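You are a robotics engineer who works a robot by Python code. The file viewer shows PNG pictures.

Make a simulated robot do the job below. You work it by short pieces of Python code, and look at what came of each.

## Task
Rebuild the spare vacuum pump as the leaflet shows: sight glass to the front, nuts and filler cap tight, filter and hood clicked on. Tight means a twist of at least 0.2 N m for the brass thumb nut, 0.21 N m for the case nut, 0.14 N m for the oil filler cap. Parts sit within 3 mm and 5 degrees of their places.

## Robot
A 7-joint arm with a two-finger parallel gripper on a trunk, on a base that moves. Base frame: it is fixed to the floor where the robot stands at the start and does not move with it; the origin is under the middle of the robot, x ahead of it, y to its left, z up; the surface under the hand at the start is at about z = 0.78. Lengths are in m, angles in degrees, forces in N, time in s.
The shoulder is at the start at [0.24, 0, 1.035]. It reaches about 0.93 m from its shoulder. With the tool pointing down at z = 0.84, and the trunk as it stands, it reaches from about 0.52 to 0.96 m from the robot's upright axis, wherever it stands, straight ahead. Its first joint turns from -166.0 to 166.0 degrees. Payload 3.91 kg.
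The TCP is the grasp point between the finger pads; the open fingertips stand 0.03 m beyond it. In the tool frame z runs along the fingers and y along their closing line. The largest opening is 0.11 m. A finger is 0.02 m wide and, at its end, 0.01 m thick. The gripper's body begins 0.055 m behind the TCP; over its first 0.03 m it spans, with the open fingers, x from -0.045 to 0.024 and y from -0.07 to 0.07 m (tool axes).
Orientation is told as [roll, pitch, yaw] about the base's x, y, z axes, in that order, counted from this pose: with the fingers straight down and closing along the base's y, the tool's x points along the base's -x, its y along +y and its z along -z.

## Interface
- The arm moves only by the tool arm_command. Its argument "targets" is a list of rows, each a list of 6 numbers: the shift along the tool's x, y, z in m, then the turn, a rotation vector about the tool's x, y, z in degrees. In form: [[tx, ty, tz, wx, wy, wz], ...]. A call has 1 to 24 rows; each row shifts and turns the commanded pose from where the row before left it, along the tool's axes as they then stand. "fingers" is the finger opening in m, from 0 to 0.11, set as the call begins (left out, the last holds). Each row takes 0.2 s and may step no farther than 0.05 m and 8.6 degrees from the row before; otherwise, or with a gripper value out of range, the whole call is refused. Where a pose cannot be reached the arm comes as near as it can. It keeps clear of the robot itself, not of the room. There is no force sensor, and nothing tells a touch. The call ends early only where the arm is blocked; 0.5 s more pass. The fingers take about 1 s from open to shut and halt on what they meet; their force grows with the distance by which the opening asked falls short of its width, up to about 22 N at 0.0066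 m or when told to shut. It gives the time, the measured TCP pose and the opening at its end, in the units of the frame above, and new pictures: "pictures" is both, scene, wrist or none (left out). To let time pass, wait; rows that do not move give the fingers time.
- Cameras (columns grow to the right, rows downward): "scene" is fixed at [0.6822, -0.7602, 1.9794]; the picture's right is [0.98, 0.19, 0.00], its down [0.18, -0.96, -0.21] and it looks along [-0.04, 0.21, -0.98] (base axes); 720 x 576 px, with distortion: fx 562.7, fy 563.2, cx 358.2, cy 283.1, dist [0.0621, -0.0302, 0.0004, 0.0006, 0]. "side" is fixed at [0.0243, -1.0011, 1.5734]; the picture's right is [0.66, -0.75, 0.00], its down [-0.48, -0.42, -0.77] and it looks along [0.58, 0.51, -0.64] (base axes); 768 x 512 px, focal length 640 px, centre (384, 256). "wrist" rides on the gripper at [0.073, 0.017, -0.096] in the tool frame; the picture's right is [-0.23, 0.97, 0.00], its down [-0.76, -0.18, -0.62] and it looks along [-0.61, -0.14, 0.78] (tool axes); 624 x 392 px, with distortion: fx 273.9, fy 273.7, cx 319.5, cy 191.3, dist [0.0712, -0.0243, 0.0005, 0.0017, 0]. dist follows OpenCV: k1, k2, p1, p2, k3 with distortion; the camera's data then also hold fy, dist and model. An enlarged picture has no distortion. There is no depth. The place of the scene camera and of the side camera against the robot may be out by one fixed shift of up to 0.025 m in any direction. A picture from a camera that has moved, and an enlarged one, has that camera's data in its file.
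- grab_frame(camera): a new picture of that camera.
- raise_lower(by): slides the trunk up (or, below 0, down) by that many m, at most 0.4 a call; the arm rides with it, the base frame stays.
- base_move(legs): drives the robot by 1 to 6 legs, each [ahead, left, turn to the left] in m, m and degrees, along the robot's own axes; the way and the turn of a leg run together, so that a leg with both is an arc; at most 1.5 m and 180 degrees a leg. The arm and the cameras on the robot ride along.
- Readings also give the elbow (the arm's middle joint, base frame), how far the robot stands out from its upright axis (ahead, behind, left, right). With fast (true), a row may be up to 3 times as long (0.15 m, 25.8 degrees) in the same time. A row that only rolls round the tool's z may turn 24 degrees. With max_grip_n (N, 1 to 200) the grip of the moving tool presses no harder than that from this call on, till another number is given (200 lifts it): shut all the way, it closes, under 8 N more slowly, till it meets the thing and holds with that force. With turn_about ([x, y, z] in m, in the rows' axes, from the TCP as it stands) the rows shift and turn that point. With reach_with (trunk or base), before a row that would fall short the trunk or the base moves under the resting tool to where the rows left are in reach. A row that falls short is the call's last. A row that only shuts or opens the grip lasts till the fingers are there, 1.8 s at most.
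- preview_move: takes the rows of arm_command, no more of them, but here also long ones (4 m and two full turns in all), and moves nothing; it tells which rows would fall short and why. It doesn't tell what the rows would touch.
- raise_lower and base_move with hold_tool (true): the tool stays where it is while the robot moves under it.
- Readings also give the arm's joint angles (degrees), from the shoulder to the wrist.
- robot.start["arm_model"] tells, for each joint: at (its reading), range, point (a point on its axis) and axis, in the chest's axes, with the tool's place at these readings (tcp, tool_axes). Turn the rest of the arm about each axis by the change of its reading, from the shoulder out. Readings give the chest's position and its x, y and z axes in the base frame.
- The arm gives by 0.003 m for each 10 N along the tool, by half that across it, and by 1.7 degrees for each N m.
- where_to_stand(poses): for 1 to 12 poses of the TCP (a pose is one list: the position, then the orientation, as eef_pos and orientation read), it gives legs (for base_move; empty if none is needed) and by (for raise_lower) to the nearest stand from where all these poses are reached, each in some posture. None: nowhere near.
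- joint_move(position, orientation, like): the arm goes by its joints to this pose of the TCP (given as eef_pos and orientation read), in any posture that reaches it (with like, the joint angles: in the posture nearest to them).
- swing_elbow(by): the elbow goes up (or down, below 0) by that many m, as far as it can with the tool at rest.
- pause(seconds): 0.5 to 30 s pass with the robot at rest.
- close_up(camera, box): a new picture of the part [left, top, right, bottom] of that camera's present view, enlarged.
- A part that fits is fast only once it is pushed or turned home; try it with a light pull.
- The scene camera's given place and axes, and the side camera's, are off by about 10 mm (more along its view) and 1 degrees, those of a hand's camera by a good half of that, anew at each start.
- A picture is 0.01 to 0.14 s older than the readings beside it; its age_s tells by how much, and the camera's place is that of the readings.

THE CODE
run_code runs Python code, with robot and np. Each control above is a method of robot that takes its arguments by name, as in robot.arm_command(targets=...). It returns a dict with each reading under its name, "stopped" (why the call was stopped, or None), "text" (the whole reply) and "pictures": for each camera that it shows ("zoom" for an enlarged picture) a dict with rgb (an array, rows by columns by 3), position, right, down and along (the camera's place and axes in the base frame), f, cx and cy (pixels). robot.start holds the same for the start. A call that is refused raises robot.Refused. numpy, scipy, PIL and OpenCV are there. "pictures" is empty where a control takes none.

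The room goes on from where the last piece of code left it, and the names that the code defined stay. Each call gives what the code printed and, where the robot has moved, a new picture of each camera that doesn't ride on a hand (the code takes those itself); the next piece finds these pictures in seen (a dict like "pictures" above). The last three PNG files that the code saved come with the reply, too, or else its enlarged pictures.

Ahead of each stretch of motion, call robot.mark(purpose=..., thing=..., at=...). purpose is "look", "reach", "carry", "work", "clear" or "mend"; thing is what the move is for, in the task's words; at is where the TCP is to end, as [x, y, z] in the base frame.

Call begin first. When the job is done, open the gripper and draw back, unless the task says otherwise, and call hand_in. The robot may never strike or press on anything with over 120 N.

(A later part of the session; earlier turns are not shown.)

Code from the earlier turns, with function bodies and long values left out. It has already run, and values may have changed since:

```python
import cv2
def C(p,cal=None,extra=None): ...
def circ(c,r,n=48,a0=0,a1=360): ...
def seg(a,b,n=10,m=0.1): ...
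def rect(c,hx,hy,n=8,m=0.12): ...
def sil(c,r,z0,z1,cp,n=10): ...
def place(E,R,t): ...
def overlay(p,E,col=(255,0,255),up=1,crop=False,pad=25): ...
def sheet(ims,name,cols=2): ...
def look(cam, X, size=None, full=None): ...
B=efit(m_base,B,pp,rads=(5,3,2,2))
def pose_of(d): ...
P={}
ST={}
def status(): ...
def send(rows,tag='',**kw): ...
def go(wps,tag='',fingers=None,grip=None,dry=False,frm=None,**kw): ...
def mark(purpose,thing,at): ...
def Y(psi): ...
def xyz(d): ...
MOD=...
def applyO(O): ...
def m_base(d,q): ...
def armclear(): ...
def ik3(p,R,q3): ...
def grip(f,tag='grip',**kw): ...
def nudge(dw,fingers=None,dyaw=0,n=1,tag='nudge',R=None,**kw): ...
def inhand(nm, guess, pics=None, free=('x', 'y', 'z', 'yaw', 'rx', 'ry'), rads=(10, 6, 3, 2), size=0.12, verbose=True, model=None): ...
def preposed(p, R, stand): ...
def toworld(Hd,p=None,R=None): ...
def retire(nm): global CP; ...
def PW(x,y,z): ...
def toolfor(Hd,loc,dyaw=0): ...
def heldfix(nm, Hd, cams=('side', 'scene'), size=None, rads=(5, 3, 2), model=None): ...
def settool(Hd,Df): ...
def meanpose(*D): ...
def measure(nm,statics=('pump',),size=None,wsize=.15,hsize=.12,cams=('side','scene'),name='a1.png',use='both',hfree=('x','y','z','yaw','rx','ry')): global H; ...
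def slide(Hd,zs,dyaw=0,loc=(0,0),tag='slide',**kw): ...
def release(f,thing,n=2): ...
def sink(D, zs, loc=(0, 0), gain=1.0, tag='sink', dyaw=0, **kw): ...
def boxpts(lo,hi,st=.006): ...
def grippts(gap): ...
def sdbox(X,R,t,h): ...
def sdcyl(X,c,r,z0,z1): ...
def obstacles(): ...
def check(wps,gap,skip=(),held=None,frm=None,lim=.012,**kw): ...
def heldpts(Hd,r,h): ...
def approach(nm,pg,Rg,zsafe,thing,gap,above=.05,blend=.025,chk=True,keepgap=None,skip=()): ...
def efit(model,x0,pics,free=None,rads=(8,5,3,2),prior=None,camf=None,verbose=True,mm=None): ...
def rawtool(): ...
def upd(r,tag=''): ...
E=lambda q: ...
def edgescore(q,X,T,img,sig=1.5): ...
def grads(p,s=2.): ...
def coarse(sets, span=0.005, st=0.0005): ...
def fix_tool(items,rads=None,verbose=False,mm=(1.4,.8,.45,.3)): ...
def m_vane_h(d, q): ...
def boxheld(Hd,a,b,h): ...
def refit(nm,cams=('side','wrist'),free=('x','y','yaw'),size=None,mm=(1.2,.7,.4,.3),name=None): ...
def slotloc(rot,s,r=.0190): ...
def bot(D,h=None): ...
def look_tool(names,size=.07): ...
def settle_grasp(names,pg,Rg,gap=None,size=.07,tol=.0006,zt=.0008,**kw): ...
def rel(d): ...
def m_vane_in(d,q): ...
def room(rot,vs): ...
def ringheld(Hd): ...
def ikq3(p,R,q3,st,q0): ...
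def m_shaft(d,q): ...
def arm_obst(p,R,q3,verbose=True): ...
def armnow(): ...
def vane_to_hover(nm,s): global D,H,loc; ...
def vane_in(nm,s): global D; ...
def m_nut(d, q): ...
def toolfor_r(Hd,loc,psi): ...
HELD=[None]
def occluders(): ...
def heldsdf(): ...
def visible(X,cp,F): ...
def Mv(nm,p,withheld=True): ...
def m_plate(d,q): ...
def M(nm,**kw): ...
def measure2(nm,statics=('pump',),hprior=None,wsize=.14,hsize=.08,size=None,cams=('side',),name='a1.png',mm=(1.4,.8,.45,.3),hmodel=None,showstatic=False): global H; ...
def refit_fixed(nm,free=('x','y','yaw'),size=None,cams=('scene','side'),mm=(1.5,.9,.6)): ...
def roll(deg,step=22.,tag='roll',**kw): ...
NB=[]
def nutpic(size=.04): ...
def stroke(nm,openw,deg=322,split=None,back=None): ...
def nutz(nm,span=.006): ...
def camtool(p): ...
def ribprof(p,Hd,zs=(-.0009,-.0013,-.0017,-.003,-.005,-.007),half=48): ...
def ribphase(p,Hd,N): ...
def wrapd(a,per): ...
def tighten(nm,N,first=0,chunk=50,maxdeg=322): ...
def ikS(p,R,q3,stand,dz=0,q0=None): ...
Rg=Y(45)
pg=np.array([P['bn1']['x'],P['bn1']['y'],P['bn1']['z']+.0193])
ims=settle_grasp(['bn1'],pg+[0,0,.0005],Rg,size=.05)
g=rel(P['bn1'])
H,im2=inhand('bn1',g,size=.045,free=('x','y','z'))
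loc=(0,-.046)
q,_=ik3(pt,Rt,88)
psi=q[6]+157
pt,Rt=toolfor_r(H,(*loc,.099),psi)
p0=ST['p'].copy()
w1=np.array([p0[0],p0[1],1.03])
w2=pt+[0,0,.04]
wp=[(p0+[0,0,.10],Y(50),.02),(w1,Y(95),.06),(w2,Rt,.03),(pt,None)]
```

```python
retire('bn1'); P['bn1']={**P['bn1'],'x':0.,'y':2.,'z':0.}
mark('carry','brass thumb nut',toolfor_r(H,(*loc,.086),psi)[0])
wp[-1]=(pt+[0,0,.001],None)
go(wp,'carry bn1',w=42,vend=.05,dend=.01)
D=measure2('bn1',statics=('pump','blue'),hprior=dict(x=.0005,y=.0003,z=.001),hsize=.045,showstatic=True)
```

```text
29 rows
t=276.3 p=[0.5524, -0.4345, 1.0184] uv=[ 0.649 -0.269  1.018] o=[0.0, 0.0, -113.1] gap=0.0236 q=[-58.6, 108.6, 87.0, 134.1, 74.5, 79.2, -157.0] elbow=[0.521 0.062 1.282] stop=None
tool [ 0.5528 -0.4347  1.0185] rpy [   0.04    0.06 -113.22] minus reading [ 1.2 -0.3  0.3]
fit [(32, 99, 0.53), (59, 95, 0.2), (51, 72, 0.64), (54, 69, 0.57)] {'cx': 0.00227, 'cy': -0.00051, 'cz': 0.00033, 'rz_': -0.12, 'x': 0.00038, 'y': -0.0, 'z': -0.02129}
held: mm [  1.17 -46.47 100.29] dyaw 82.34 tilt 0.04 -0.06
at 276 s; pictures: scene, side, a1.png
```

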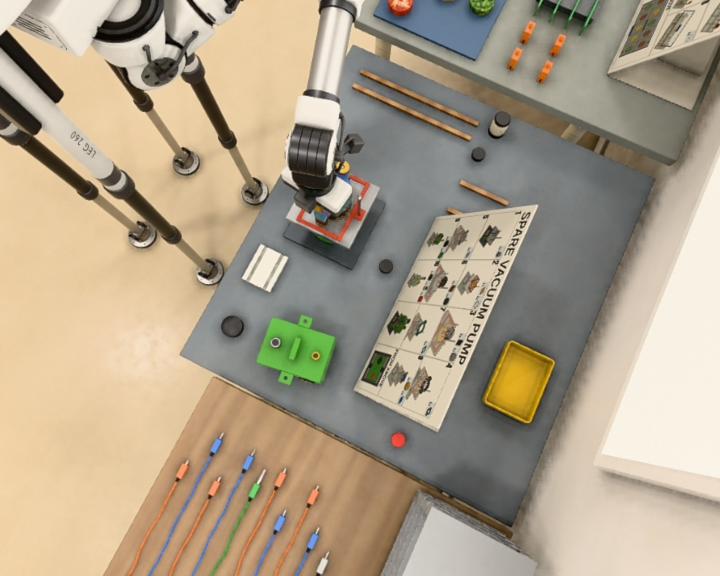

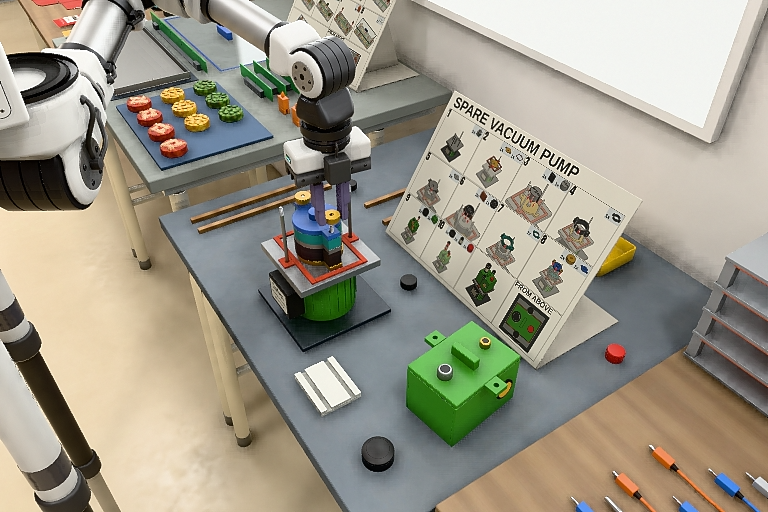

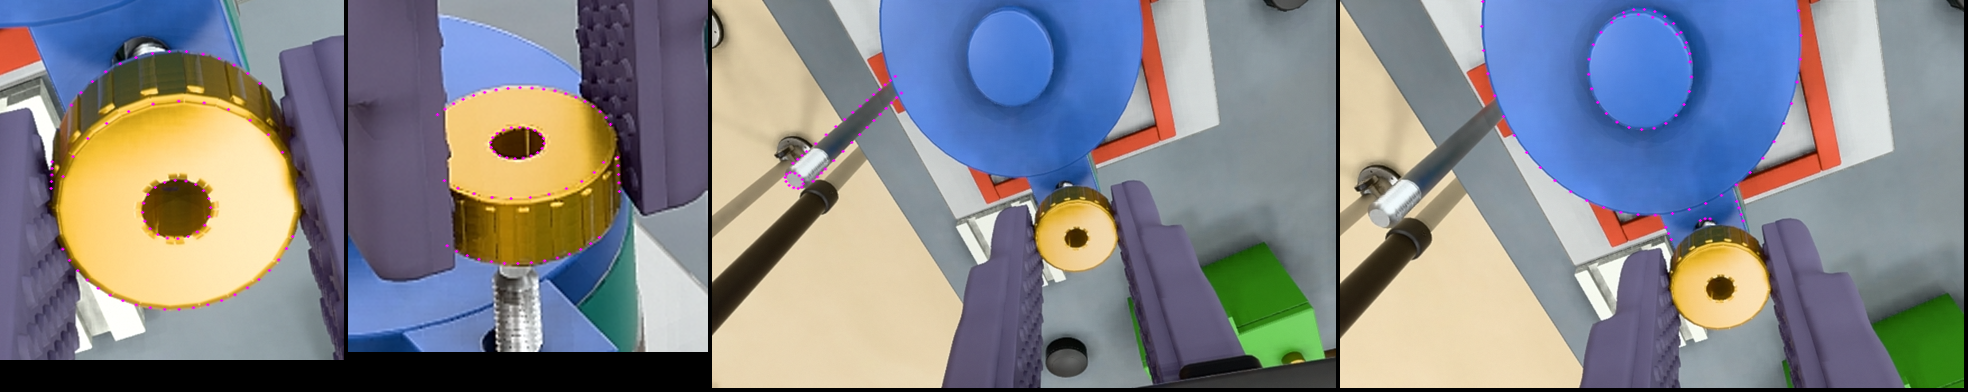

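```python
def studm(d,q):
    cp=q['position']; c=[d['x'],d['y']]
    return sil(c,d['r'],d['z0'],d['z1'],cp,10)
X=PW(*loc,0); s0=dict(x=X[0],y=X[1],r=.003,z0=B['z']+.069,z1=B['z']+.078)
p=look('side',PW(*loc,.08)); q=C(p)
r_=q['right']; 
def sm(d,q): return studm({**s0,'x':s0['x']+d['s']*r_[0],'y':s0['y']+d['s']*r_[1],'r':d['r']},q)
d=efit(sm,dict(s=0,r=.003),[p],mm=(.8,.5)); print(d, 'nut side offset from nominal',(xyz(D)-X)[:2]@r_[:2])
sheet([overlay(q,lambda q:sm(d,q)+MOD['bn1'](D,q),crop=500,pad=45)],'a1.png',1)
```

```text
fit [(19, 20, 0.1)] {'s': 0.00018, 'r': 0.00273}
{'s': 0.0001826506589326423, 'r': 0.0027327919439035834} nut side offset from nominal 0.0012378785285260731
at 276 s; pictures: a1.png
```

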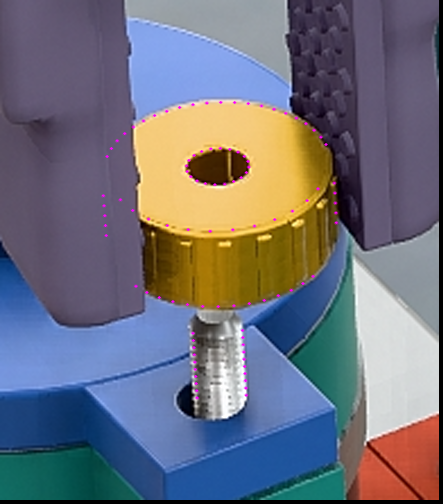

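```python
sink(D,[.098,.0962],loc=(.0001,-.0461),gain=.8)
D=measure2('bn1',statics=('pump','blue'),hprior=dict(x=.0005,y=.0003,z=.001),hsize=.045)
```

```text
t=277.1 p=[0.5513, -0.4351, 1.0148] uv=[ 0.648 -0.27   1.015] o=[0.0, 0.0, -113.1] gap=0.0236 q=[-58.5, 108.5, 87.6, 134.3, 75.1, 78.9, -157.2] elbow=[0.523 0.065 1.278] stop=None
tool [ 0.552  -0.4341  1.014 ] rpy [  -0.02    0.08 -113.22] minus reading [ 1.2  0.7 -0.2]
fit [(33, 99, 0.56), (53, 91, 0.28), (55, 73, 0.6), (52, 67, 0.63)] {'cx': 0.00173, 'cy': 0.00044, 'cz': 0.00037, 'rz_': -0.07, 'x': 0.00053, 'y': -5e-05, 'z': -0.02147}
held: mm [  0.23 -46.19  95.73] dyaw 82.35 tilt 0.08 -0.01
at 277 s; pictures: scene, side, a1.png
```

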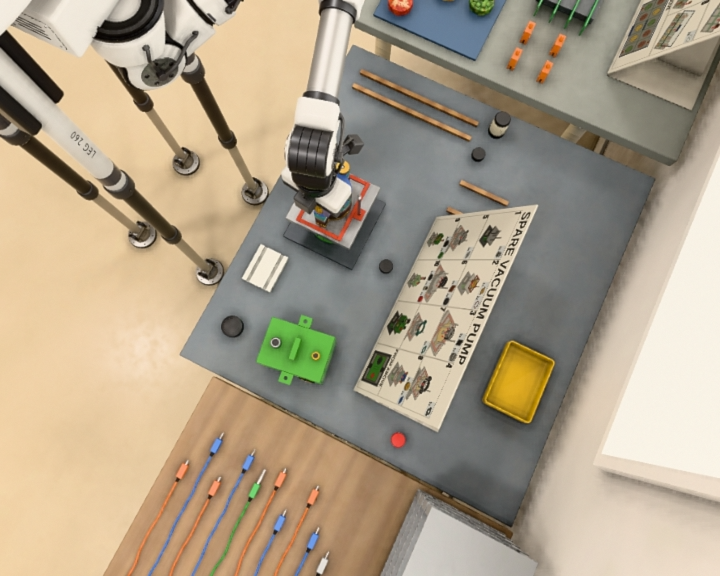

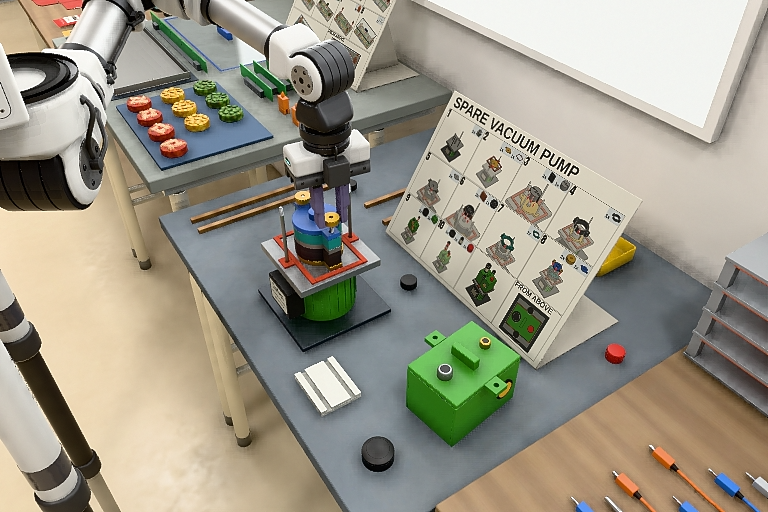

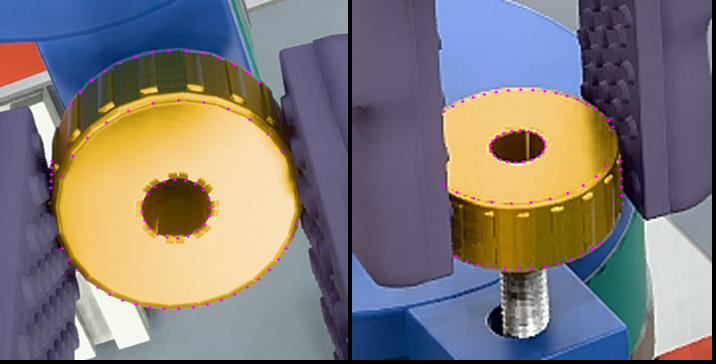

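```python
sink(D,[.0935,.091,.0885,.0865,.085],loc=(.0001,-.0461),gain=0)
D=measure2('bn1',statics=('pump','blue'),hprior=dict(x=.0005,y=.0003,z=.001),hsize=.045)
```

```text
t=278.4 p=[0.5501, -0.4336, 1.0038] uv=[ 0.647 -0.269  1.004] o=[-0.1, -0.1, -113.1] gap=0.0236 q=[-58.2, 107.9, 89.1, 134.5, 76.4, 78.1, -157.4] elbow=[0.522 0.063 1.275] stop=None
tool [ 0.5519 -0.4338  1.0047] rpy [  -0.01   -0.08 -113.19] minus reading [ 2.   0.2 -0.1]
fit [(27, 97, 0.54), (44, 83, 0.38), (41, 71, 0.63), (46, 66, 0.64)] {'cx': 0.0024, 'cy': 0.00047, 'cz': -0.00127, 'rz_': -0.12, 'x': 0.00051, 'y': -5e-05, 'z': -0.02169}
held: mm [ -0.05 -46.03  86.06] dyaw 82.36 tilt -0.07 0.04
at 278 s; pictures: scene, side, a1.png
```

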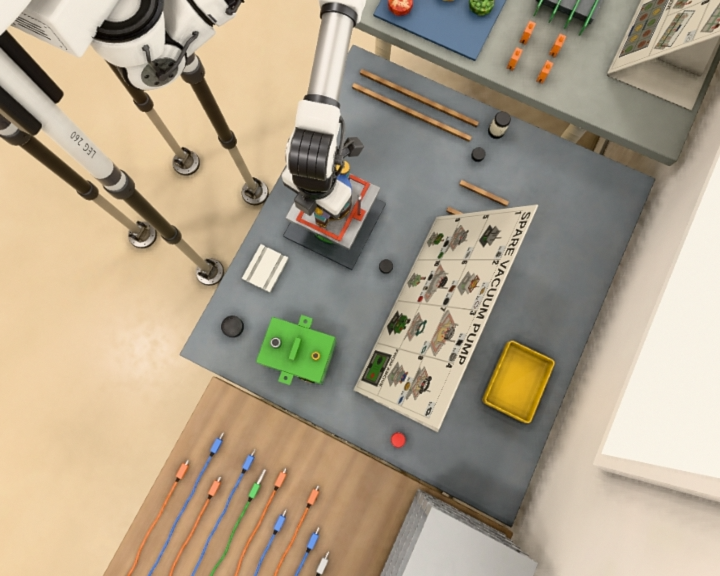

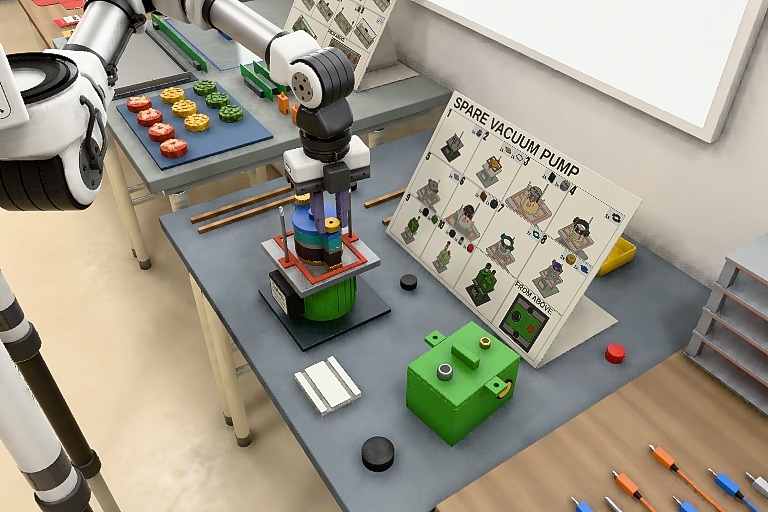

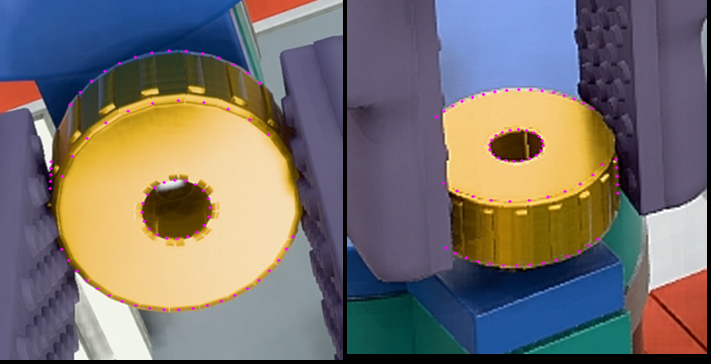

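```python
def roll(deg,step=22.,tag='roll',dz=0.,**kw):
    n=int(np.ceil(abs(deg)/step)); return send([[0,0,dz/n,0,0,deg/n]]*n,tag,**kw)
def stroke(nm,openw,deg=322,pitch=.001,dzb=0.,back=None):
    robot.arm_command(targets=[[0]*6],fingers=openw); roll(-(back or deg),step=23.5,tag='back',dz=dzb); grip(0.0)
    a=nutpic(); roll(deg,dz=pitch*deg/360); b=nutpic(); d,c=nutz(nm); sheet([a,b,c],'a1.png',4); return d
mark('work','brass thumb nut',ST['p']-[0,0,.005])
a=nutpic(); roll(322,dz=.0012); b=nutpic(); d,c=nutz('bn1'); sheet([a,b,c],'a1.png',4); print(H['z'])
```

```text
t=281.9 p=[0.5504, -0.4344, 1.0035] uv=[ 0.647 -0.269  1.004] o=[0.0, 0.2, -74.8] gap=0.0236 q=[-56.4, 87.5, 82.0, 134.5, 86.1, 97.6, 161.0] elbow=[0.542 0.073 1.16 ] stop=None
nut top 84.83 n 36
-0.02182079279643734
at 282 s; pictures: scene, side, a1.png
```

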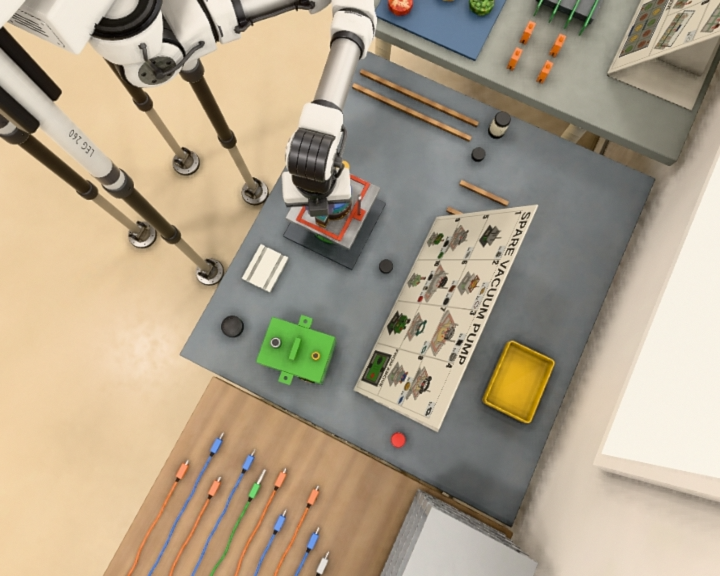

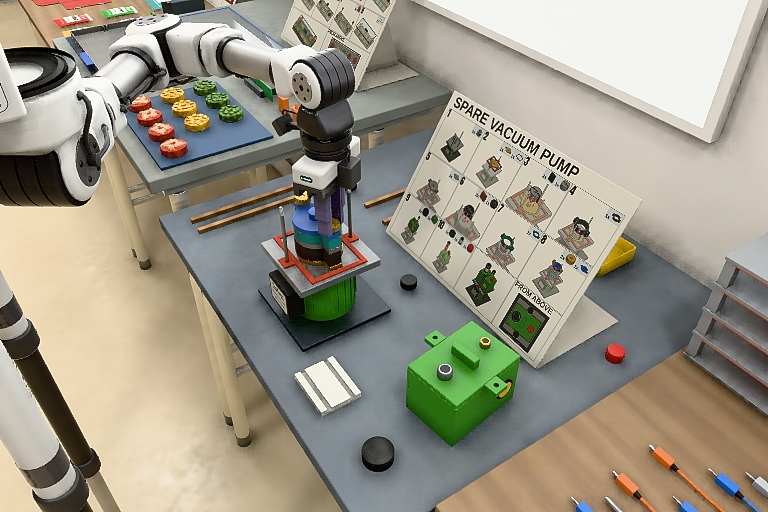

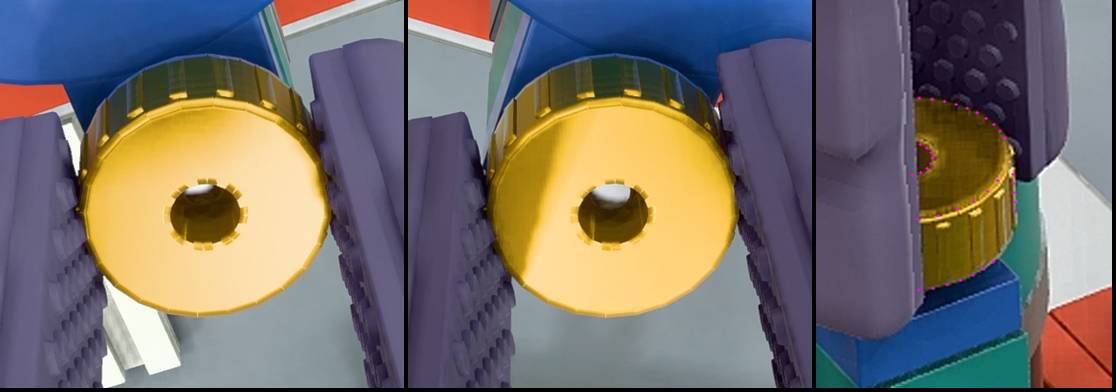

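```python
H['z']+=.0025
d=stroke('bn1',.033,deg=320,dzb=.0025); print(H['z'])
```

```text
t=286.7 p=[0.5501, -0.4347, 0.9983] uv=[ 0.647 -0.27   0.998] o=[-0.1, 0.1, -114.6] gap=0.0328 q=[-57.6, 102.2, 88.4, 134.7, 80.2, 82.6, -157.6] elbow=[0.53  0.072 1.243] stop=None
t=287.4 p=[0.5498, -0.4346, 0.9983] uv=[ 0.647 -0.27   0.998] o=[0.0, 0.2, -115.1] gap=0.0234 q=[-57.6, 102.2, 88.4, 134.7, 80.2, 82.6, -157.1] elbow=[0.529 0.074 1.244] stop=None
t=290.9 p=[0.5508, -0.4334, 0.9976] uv=[ 0.648 -0.268  0.998] o=[0.1, 0.1, -74.7] gap=0.0234 q=[-56.6, 87.7, 83.1, 134.8, 86.7, 96.6, 161.0] elbow=[0.537 0.073 1.162] stop=None
nut top 83.97 n 38
-0.01706394245951004
at 291 s; pictures: scene, side, a1.png
```

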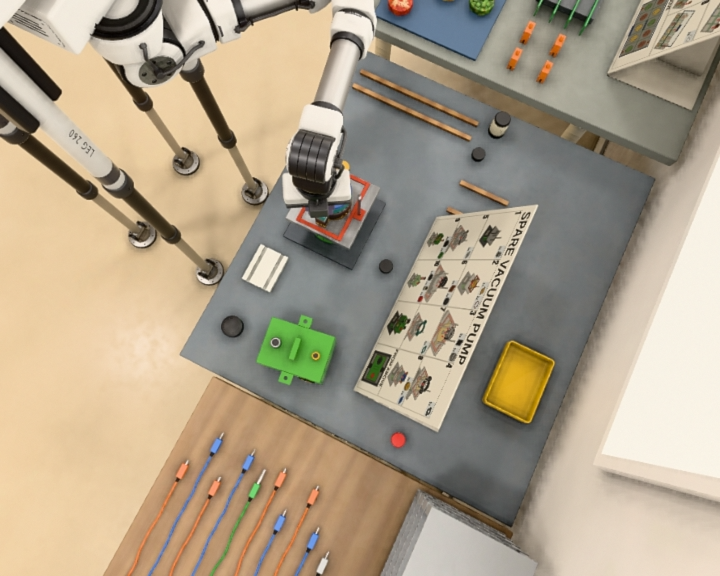

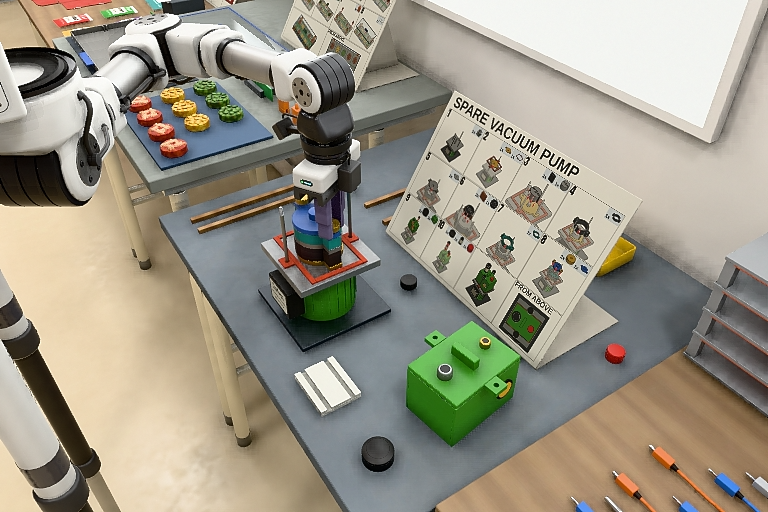

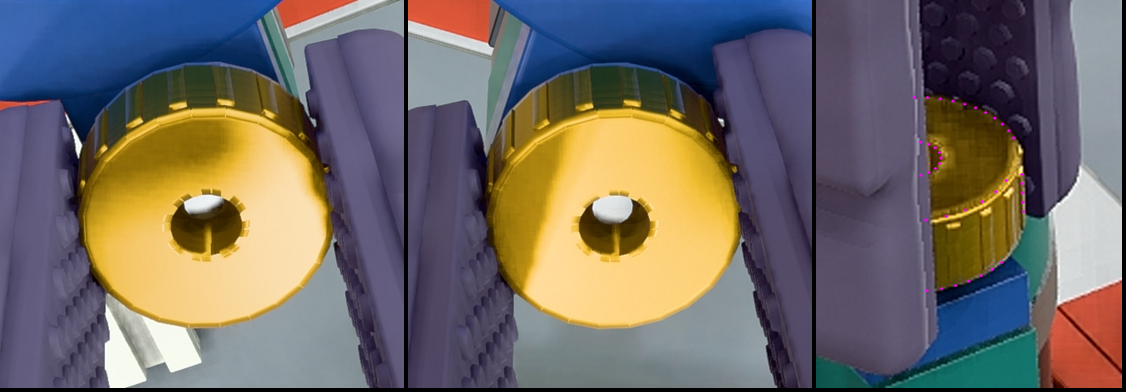

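```python
d=stroke('bn1',.033,deg=320,pitch=0,dzb=-.0005); print(H['z'])
if ST['p'][2]>.9965: d=stroke('bn1',.033,deg=320,pitch=0); print(H['z'])
```

```text
t=294.8 p=[0.5512, -0.4331, 0.9972] uv=[ 0.648 -0.268  0.997] o=[-0.2, -0.2, -114.8] gap=0.0326 q=[-57.7, 100.5, 88.5, 134.7, 81.2, 83.6, -157.4] elbow=[0.534 0.07  1.239] stop=None
t=295.6 p=[0.5507, -0.4338, 0.9973] uv=[ 0.648 -0.269  0.997] o=[-0.3, -0.1, -114.9] gap=0.0238 q=[-57.5, 100.5, 88.5, 134.6, 81.1, 83.6, -157.5] elbow=[0.532 0.071 1.24 ] stop=None
t=299.0 p=[0.5507, -0.4351, 0.9963] uv=[ 0.648 -0.27   0.996] o=[-0.2, -0.1, -74.7] gap=0.0235 q=[-56.6, 88.1, 83.2, 134.6, 86.4, 96.1, 161.1] elbow=[0.54  0.073 1.158] stop=None
nut top 83.07 n 30
-0.015921604869652883
at 299 s; pictures: scene, side, a1.png
```

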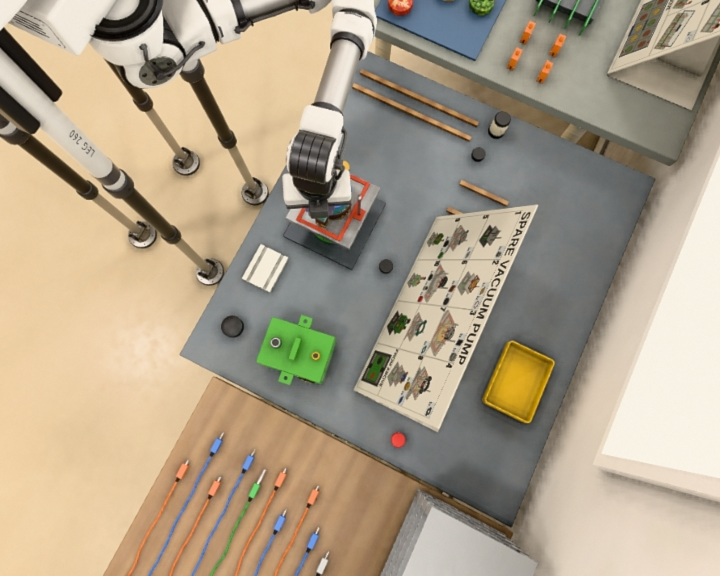

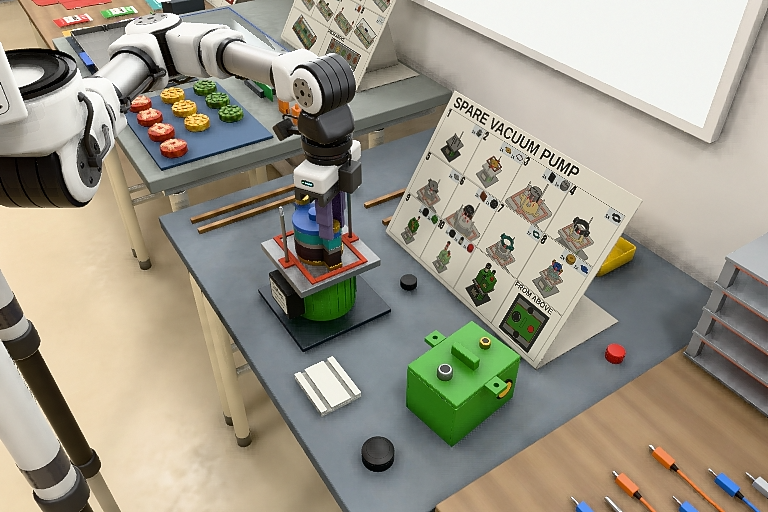

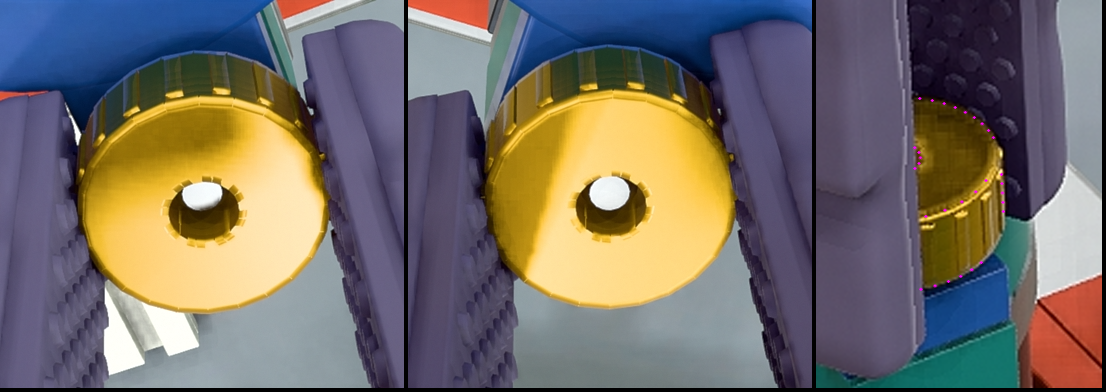

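```python
H['z']-=.002
d=stroke('bn1',.033,deg=320,pitch=0,dzb=-.002); print(H['z'])
```

```text
t=303.1 p=[0.5504, -0.4334, 0.9977] uv=[ 0.647 -0.268  0.998] o=[-0.1, 0.0, -114.5] gap=0.0325 q=[-57.6, 100.8, 88.4, 134.8, 81.2, 83.7, -157.9] elbow=[0.533 0.072 1.235] stop=None
t=303.6 p=[0.5504, -0.4334, 0.9976] uv=[ 0.647 -0.268  0.998] o=[-0.1, 0.0, -114.5] gap=0.0242 q=[-57.6, 100.7, 88.4, 134.8, 81.2, 83.7, -157.9] elbow=[0.533 0.072 1.235] stop=None
t=307.6 p=[0.5505, -0.4336, 0.9976] uv=[ 0.647 -0.268  0.998] o=[0.1, 0.2, -74.8] gap=0.0242 q=[-56.5, 87.7, 83.1, 134.8, 86.8, 96.8, 160.9] elbow=[0.541 0.072 1.159] stop=None
nut top 82.16 n 38
-0.01873956276229405
at 308 s; pictures: scene, side, a1.png
```

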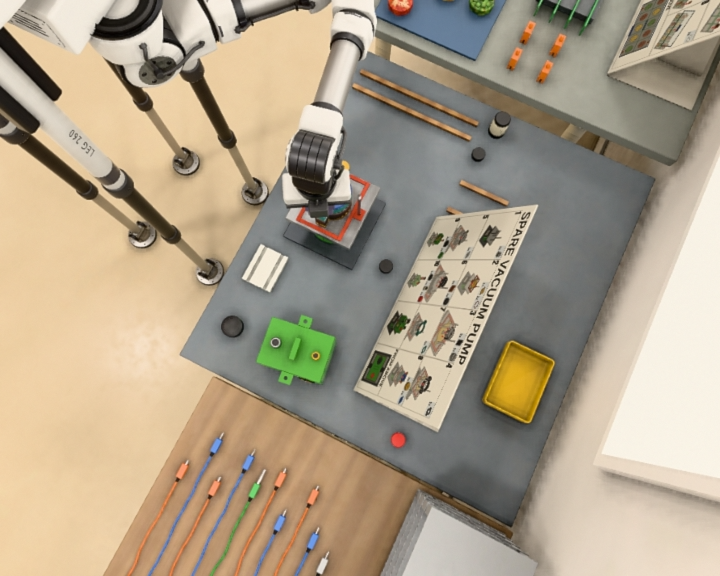

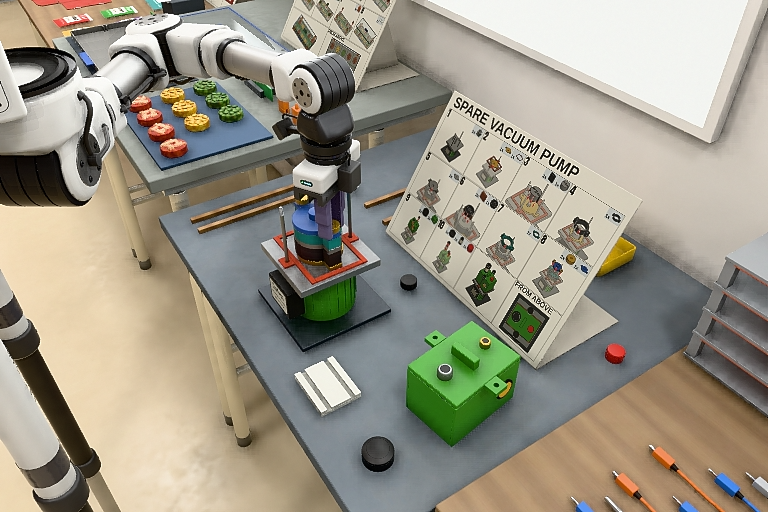

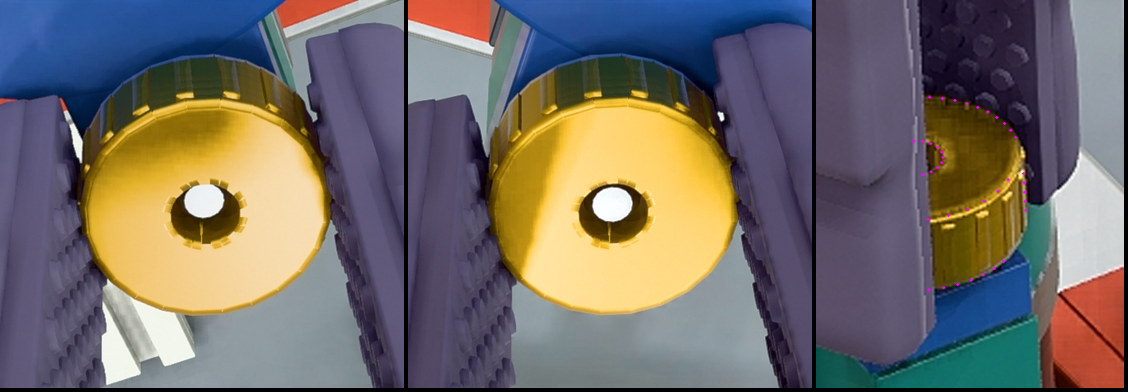

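```python
def holes(n,name='a1.png',extra=[]):
    ims=[]
    for p in NB[-n:]:
        a=p['rgb'][40:330,170:460].astype(float); a=(255*(a/255)**.7).astype(np.uint8); ims.append(cv2.resize(a,None,fx=1.5,fy=1.5,interpolation=cv2.INTER_CUBIC))
    sheet(ims+extra,name,4)
robot.arm_command(targets=[[0]*6],fingers=.033); roll(-321,step=23.5,tag='back',dz=-.0005); grip(0.0)
nutpic(); roll(255); nutpic(); roll(35,step=18); nutpic(); d,c=nutz('bn1'); holes(3,extra=[c])
```

```text
t=312.4 p=[0.5506, -0.4331, 0.9981] uv=[ 0.647 -0.268  0.998] o=[0.0, 0.0, -113.4] gap=0.0332 q=[-57.6, 100.4, 88.2, 134.7, 81.3, 83.9, -158.8] elbow=[0.533 0.071 1.236] stop=None
t=313.4 p=[0.5504, -0.433, 0.998] uv=[ 0.647 -0.268  0.998] o=[-0.1, 0.0, -113.5] gap=0.0238 q=[-57.6, 100.4, 88.2, 134.7, 81.2, 84.0, -158.8] elbow=[0.53  0.072 1.237] stop=None
t=316.3 p=[0.5522, -0.435, 0.9995] uv=[ 0.649 -0.269  1.   ] o=[0.0, 0.4, -8.4] gap=0.0237 q=[-56.8, 89.3, 83.7, 134.5, 85.8, 95.0, 95.0] elbow=[0.536 0.073 1.168] stop=None
t=317.0 p=[0.5504, -0.4334, 0.9976] uv=[ 0.647 -0.268  0.998] o=[-0.3, 0.2, -43.2] gap=0.0241 q=[-56.7, 88.0, 83.1, 134.6, 86.2, 96.3, 129.8] elbow=[0.539 0.072 1.159] stop=None
nut top 82.27 n 18
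at 317 s; pictures: scene, side, a1.png
```

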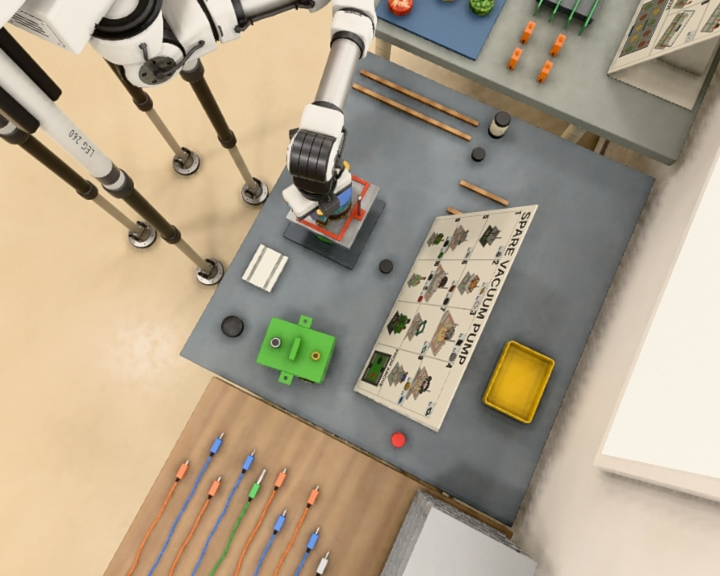

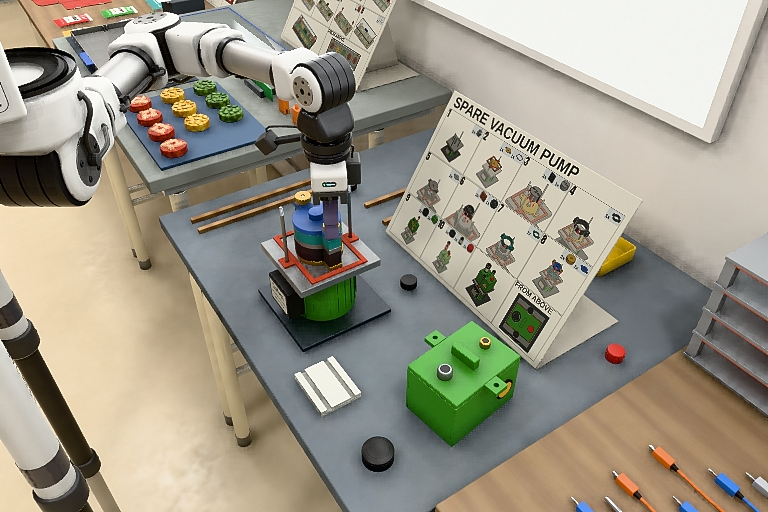

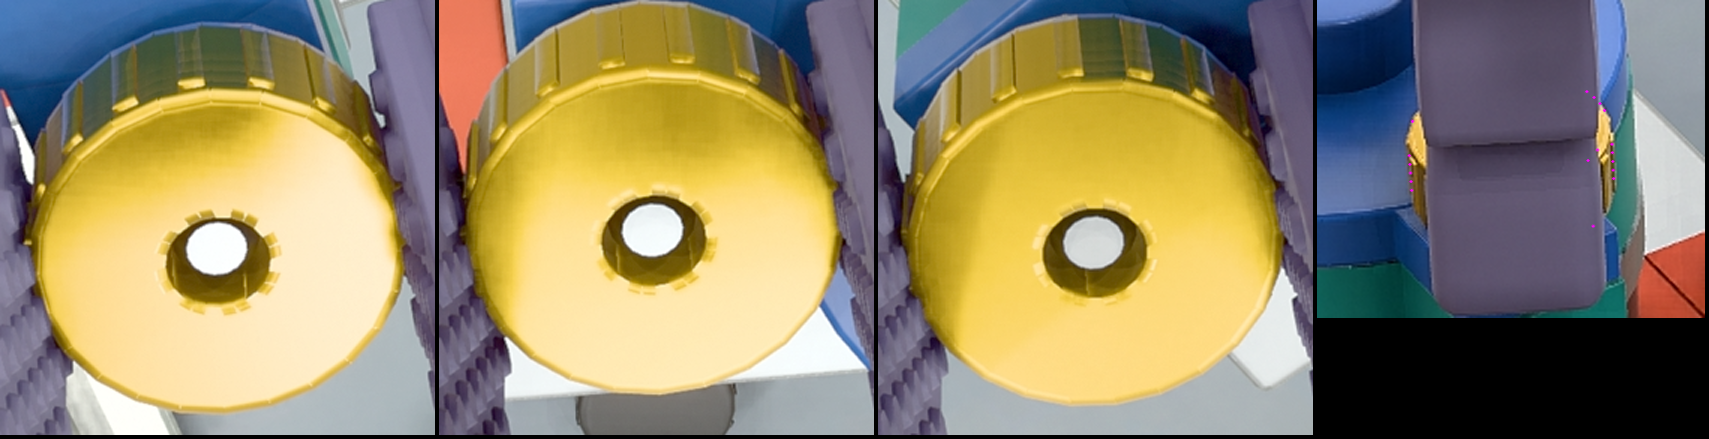

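```python
X=PW(*loc,0); P['bn1']={**P['bn2'],'x':X[0],'y':X[1]}
print({k:round(float(v),4) for k,v in P['case'].items()})
HELD[0]=None
pg=xyz(P['case'])+[0,0,.0325]; Rg=Y(P['case']['yaw']); p0=ST['p'].copy()
wp=[(np.array([p0[0],p0[1],1.065]),ST['R'],.025),(np.array([pg[0],pg[1],1.03]),Rg,.05),(pg+[0,0,.04],None)]
check(wp,.033,lim=.02); check([(pg,Rg)],.024,frm=(pg+[0,0,.04],Rg),lim=.02); go(wp,dry=True,w=42)
```

```text
{'x': 0.5489, 'y': -0.6919, 'z': 0.8706, 'yaw': 82.7547, 'a': 0.0469, 'b': 0.0655, 'L': 0.0581, 'zl': 0.0004, 'rh': 0.0039, 'eL': 0.068, 'ew': 0.0118, 'hh': 0.0178, 'ha': 0.0213, 'hb': 0.0054, 'y1': 0.04, 'h1': 0.0137, 'r1': 0.0069, 'y2': -0.0421, 'h2': 0.0106, 'r2': 0.0049, 'R1': 0.011, 'R2': 0.0076, 'h': 0.0921}
near: {'studR': (12.6, 0.0), 'teal': (19.8, 0.0), 'blue': (11.8, 0.0), 'bn1': (3.0, 0.0)}
near: {'case': (2.5, 0.8), 'handle': (6.0, 0.6)}
20 rows: every row is in reach
at 317 s; pictures: scene, side
```

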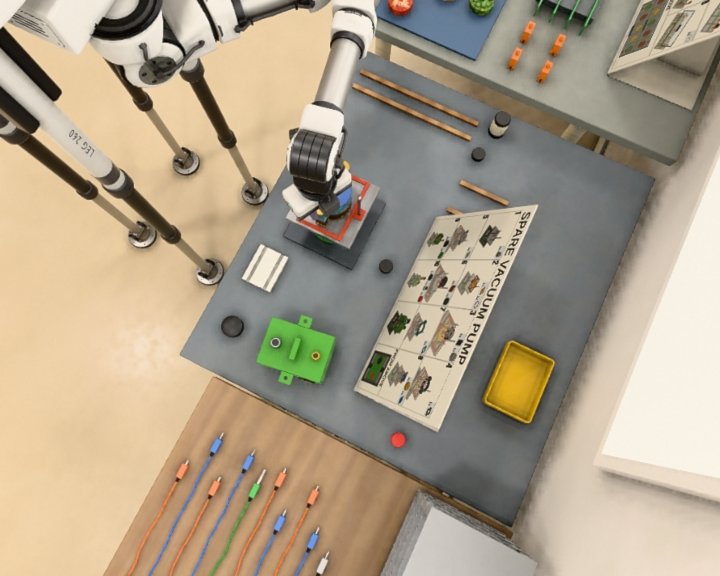

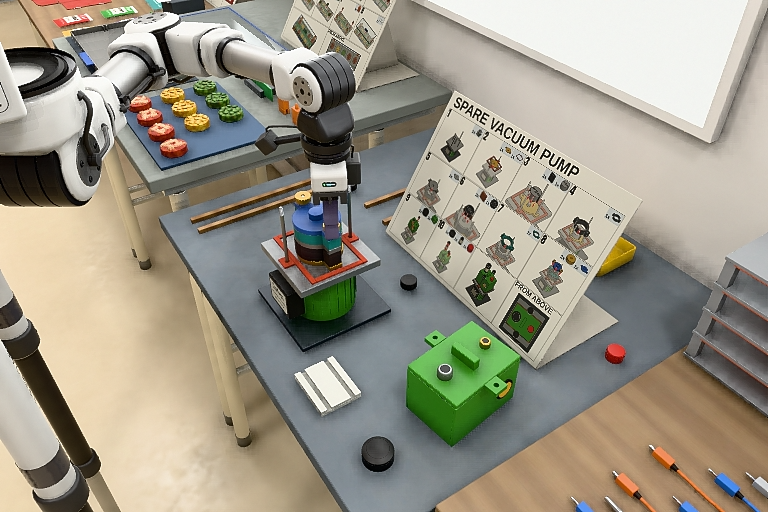

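```python
release(.033,'brass thumb nut'); p0=ST['p'].copy(); wp[0]=(np.array([p0[0],p0[1],1.065]),ST['R'],.025)
mark('reach','case',pg); go(wp,'to case',w=42); armnow()
p=look('wrist',xyz(P['case']),.16); HELD[0]='case'; m=Mv('case',p,False); fix_tool([(m,p)],verbose=True); HELD[0]=None
print({k:round(float(v),4) for k,v in rel(P['case']).items() if k in 'x y z yaw rx ry'.split()})
sheet([overlay(C(p,extra=ST['ex']),m),ST['w']['rgb']],'a1.png',2)
```

```text
t=318.0 p=[0.5508, -0.433, 0.9976] uv=[ 0.647 -0.268  0.998] o=[-0.2, 0.1, -43.7] gap=0.0327 q=[-56.7, 88.0, 83.2, 134.7, 86.4, 96.2, 130.1] elbow=[0.541 0.076 1.16 ] stop=None
20 rows
t=322.4 p=[0.5491, -0.6935, 0.943] uv=[ 0.716 -0.519  0.943] o=[0.1, -0.4, 82.7] gap=0.0327 q=[-11.7, 99.9, 101.5, 101.7, 82.3, 77.2, -6.3] elbow=[ 0.671 -0.169  1.226] stop=None
arm axis now near: {}
fit [(131, 198, 0.23)] {'cx': 0.00036, 'cy': -0.00144, 'cz': 0.00056, 'rz_': -0.04}
tool [ 0.5493 -0.6931  0.9436] rpy [ 0.05 -0.32 82.68] minus reading [ 0.3 -0.5  0.6]
{'x': 0.0007, 'y': 0.0005, 'z': -0.073, 'yaw': 0.0786, 'rx': -0.0539, 'ry': 0.3188}
at 322 s; pictures: scene, side, a1.png
```

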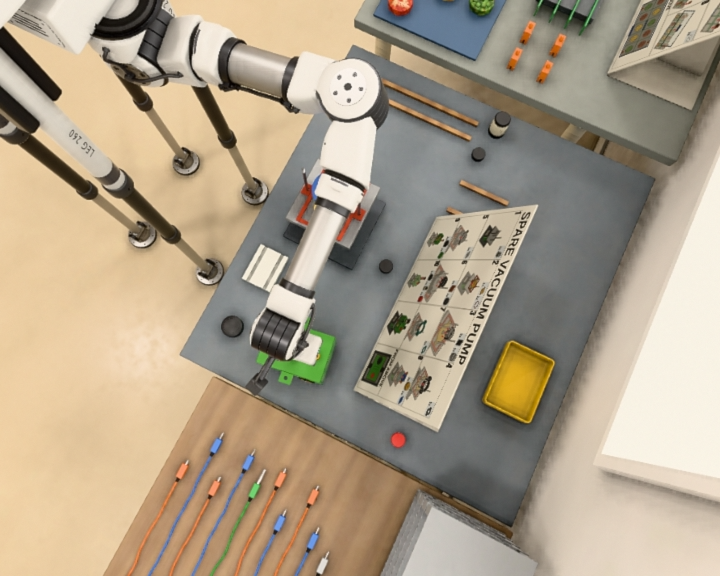

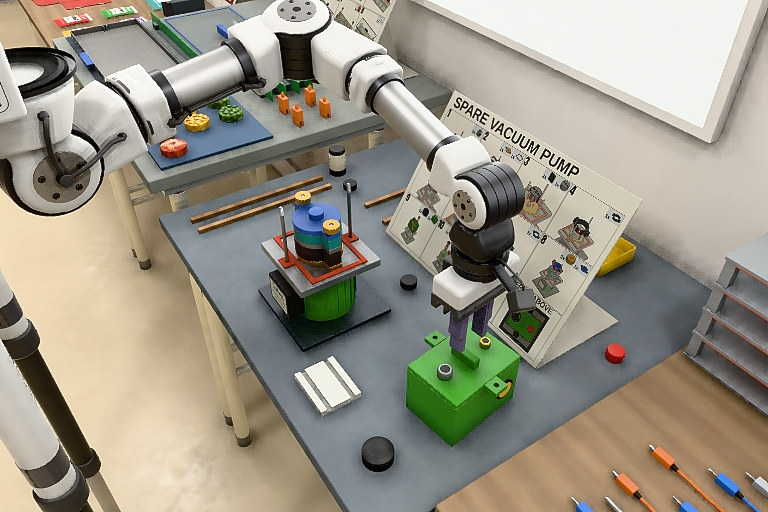

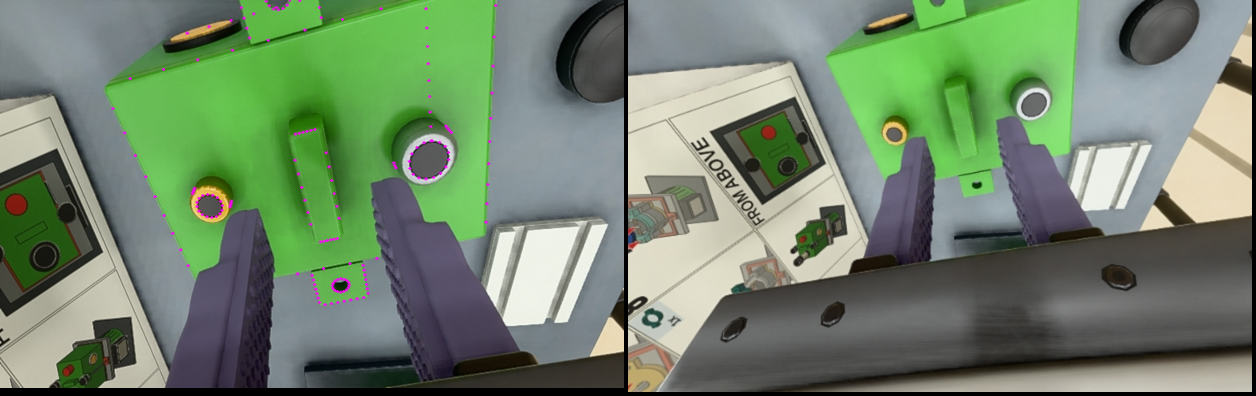

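```python
go([(pg,Rg)],'at',vend=.03,dend=.012,fingers=.023)
def casetool(size=.2):
    p=look('wrist',xyz(P['case']),size); h=HELD[0]; HELD[0]='case'; m=Mv('case',p,False); HELD[0]=h; fix_tool([(m,p)],verbose=True); return overlay(C(p,extra=ST['ex']),m)
im=casetool(); print({k:round(float(v),4) for k,v in rel(P['case']).items() if k in 'x y z yaw rx ry'.split()}); sheet([im],'a1.png',1)
```

```text
5 rows
t=323.7 p=[0.5478, -0.6924, 0.902] uv=[ 0.715 -0.518  0.902] o=[0.0, 0.1, 82.7] gap=0.023 q=[-11.2, 97.0, 104.9, 101.5, 86.0, 74.0, -7.1] elbow=[ 0.67  -0.17   1.202] stop=None
fit [(135, 193, 0.18)] {'cx': 0.00088, 'cy': -0.00104, 'cz': 0.00067, 'rz_': -0.12}
tool [ 0.5493 -0.692   0.9041] rpy [-0.03  0.15 82.63] minus reading [ 1.2 -0.3  1.4]
{'x': 0.0001, 'y': 0.0004, 'z': -0.0335, 'yaw': 0.1217, 'rx': 0.03, 'ry': -0.1514}
at 324 s; pictures: scene, side, a1.png
```

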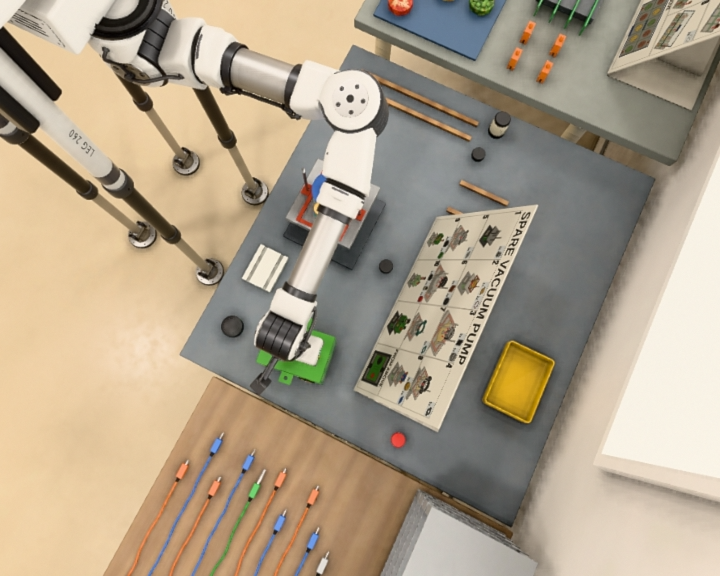

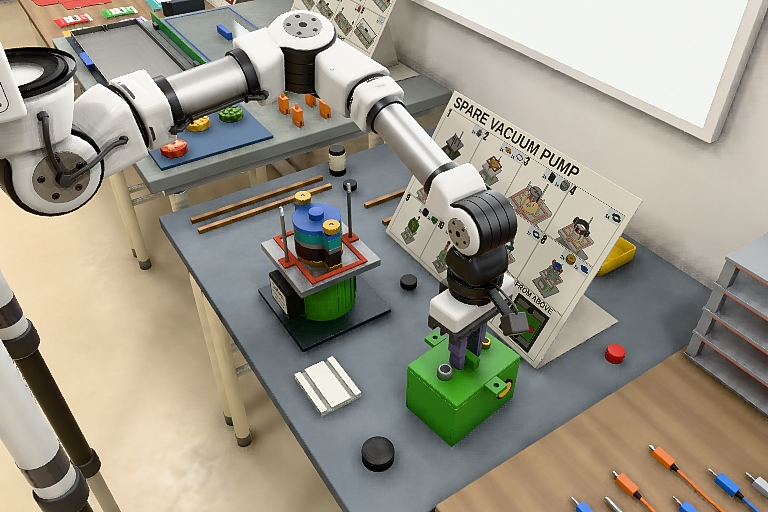

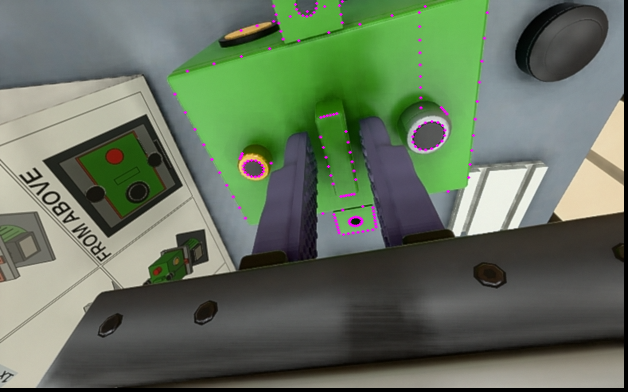

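```python
grip(0.0); HELD[0]='case'
def m_case_top(d,q):
    R,t=pose_of(d); cp=R.T@(q['position']-t); E=rect([0,0,0],d['a'],d['b'],10,.08)
    for s in (1,-1):
        E.append(circ([s*d['L'],0,d['zl']],d['rh'],16)); E.append(seg([s*d['eL'],-d['ew'],d['zl']],[s*d['eL'],d['ew'],d['zl']],7))
        for k in (1,-1): E.append(seg([s*d['a'],k*d['ew'],d['zl']],[s*d['eL'],k*d['ew'],d['zl']],7))
    E+=[circ([0,d['y1'],d['h1']],d['r1'],16),circ([0,d['y2'],d['h2']],d['r2'],16)]
    return place(E,R,t)
g=rel(P['case']); H,im=inhand('case',g,size=.2,model=m_case_top,rads=(5,3,2)); H0=dict(H)
def hs(H): print({k:round(float(H[k])*(1000 if k in 'xyz' else 1),2) for k in ('x','y','z','yaw','rx','ry')})
hs(H)
mark('carry','case',toolfor(H,(0,0,.096))[0])
go([(ST['p']+[0,0,.03],None)],'lift',v=.08)
H,im2=inhand('case',H,size=.2,model=m_case_top,rads=(6,3,2)); hs(H); sheet(im+im2,'a1.png',2)
```

```text
t=324.7 p=[0.5477, -0.6925, 0.9021] uv=[ 0.715 -0.518  0.902] o=[0.0, 0.1, 82.7] gap=0.0117 q=[-11.2, 97.0, 104.9, 101.5, 86.0, 74.0, -7.1] elbow=[ 0.67  -0.17   1.202] stop=None
fit [(101, 146, 0.1)] {'x': 0.00035, 'y': -3e-05, 'z': -0.03298, 'yaw': 0.11, 'rx': 0.0, 'ry': -0.07}
{'x': 0.35, 'y': -0.03, 'z': -32.98, 'yaw': 0.11, 'rx': 0.0, 'ry': -0.07}
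3 rows
t=325.7 p=[0.5485, -0.6902, 0.9321] uv=[ 0.715 -0.516  0.932] o=[0.1, 0.0, 82.7] gap=0.0117 q=[-12.1, 99.3, 102.4, 102.4, 83.4, 76.1, -6.8] elbow=[ 0.669 -0.165  1.223] stop=None
fit [(98, 146, 0.12)] {'x': 0.00034, 'y': -5e-05, 'z': -0.03294, 'yaw': 0.08, 'rx': -0.09, 'ry': -0.12}
{'x': 0.34, 'y': -0.05, 'z': -32.94, 'yaw': 0.08, 'rx': -0.09, 'ry': -0.12}
at 326 s; pictures: scene, side, a1.png
```

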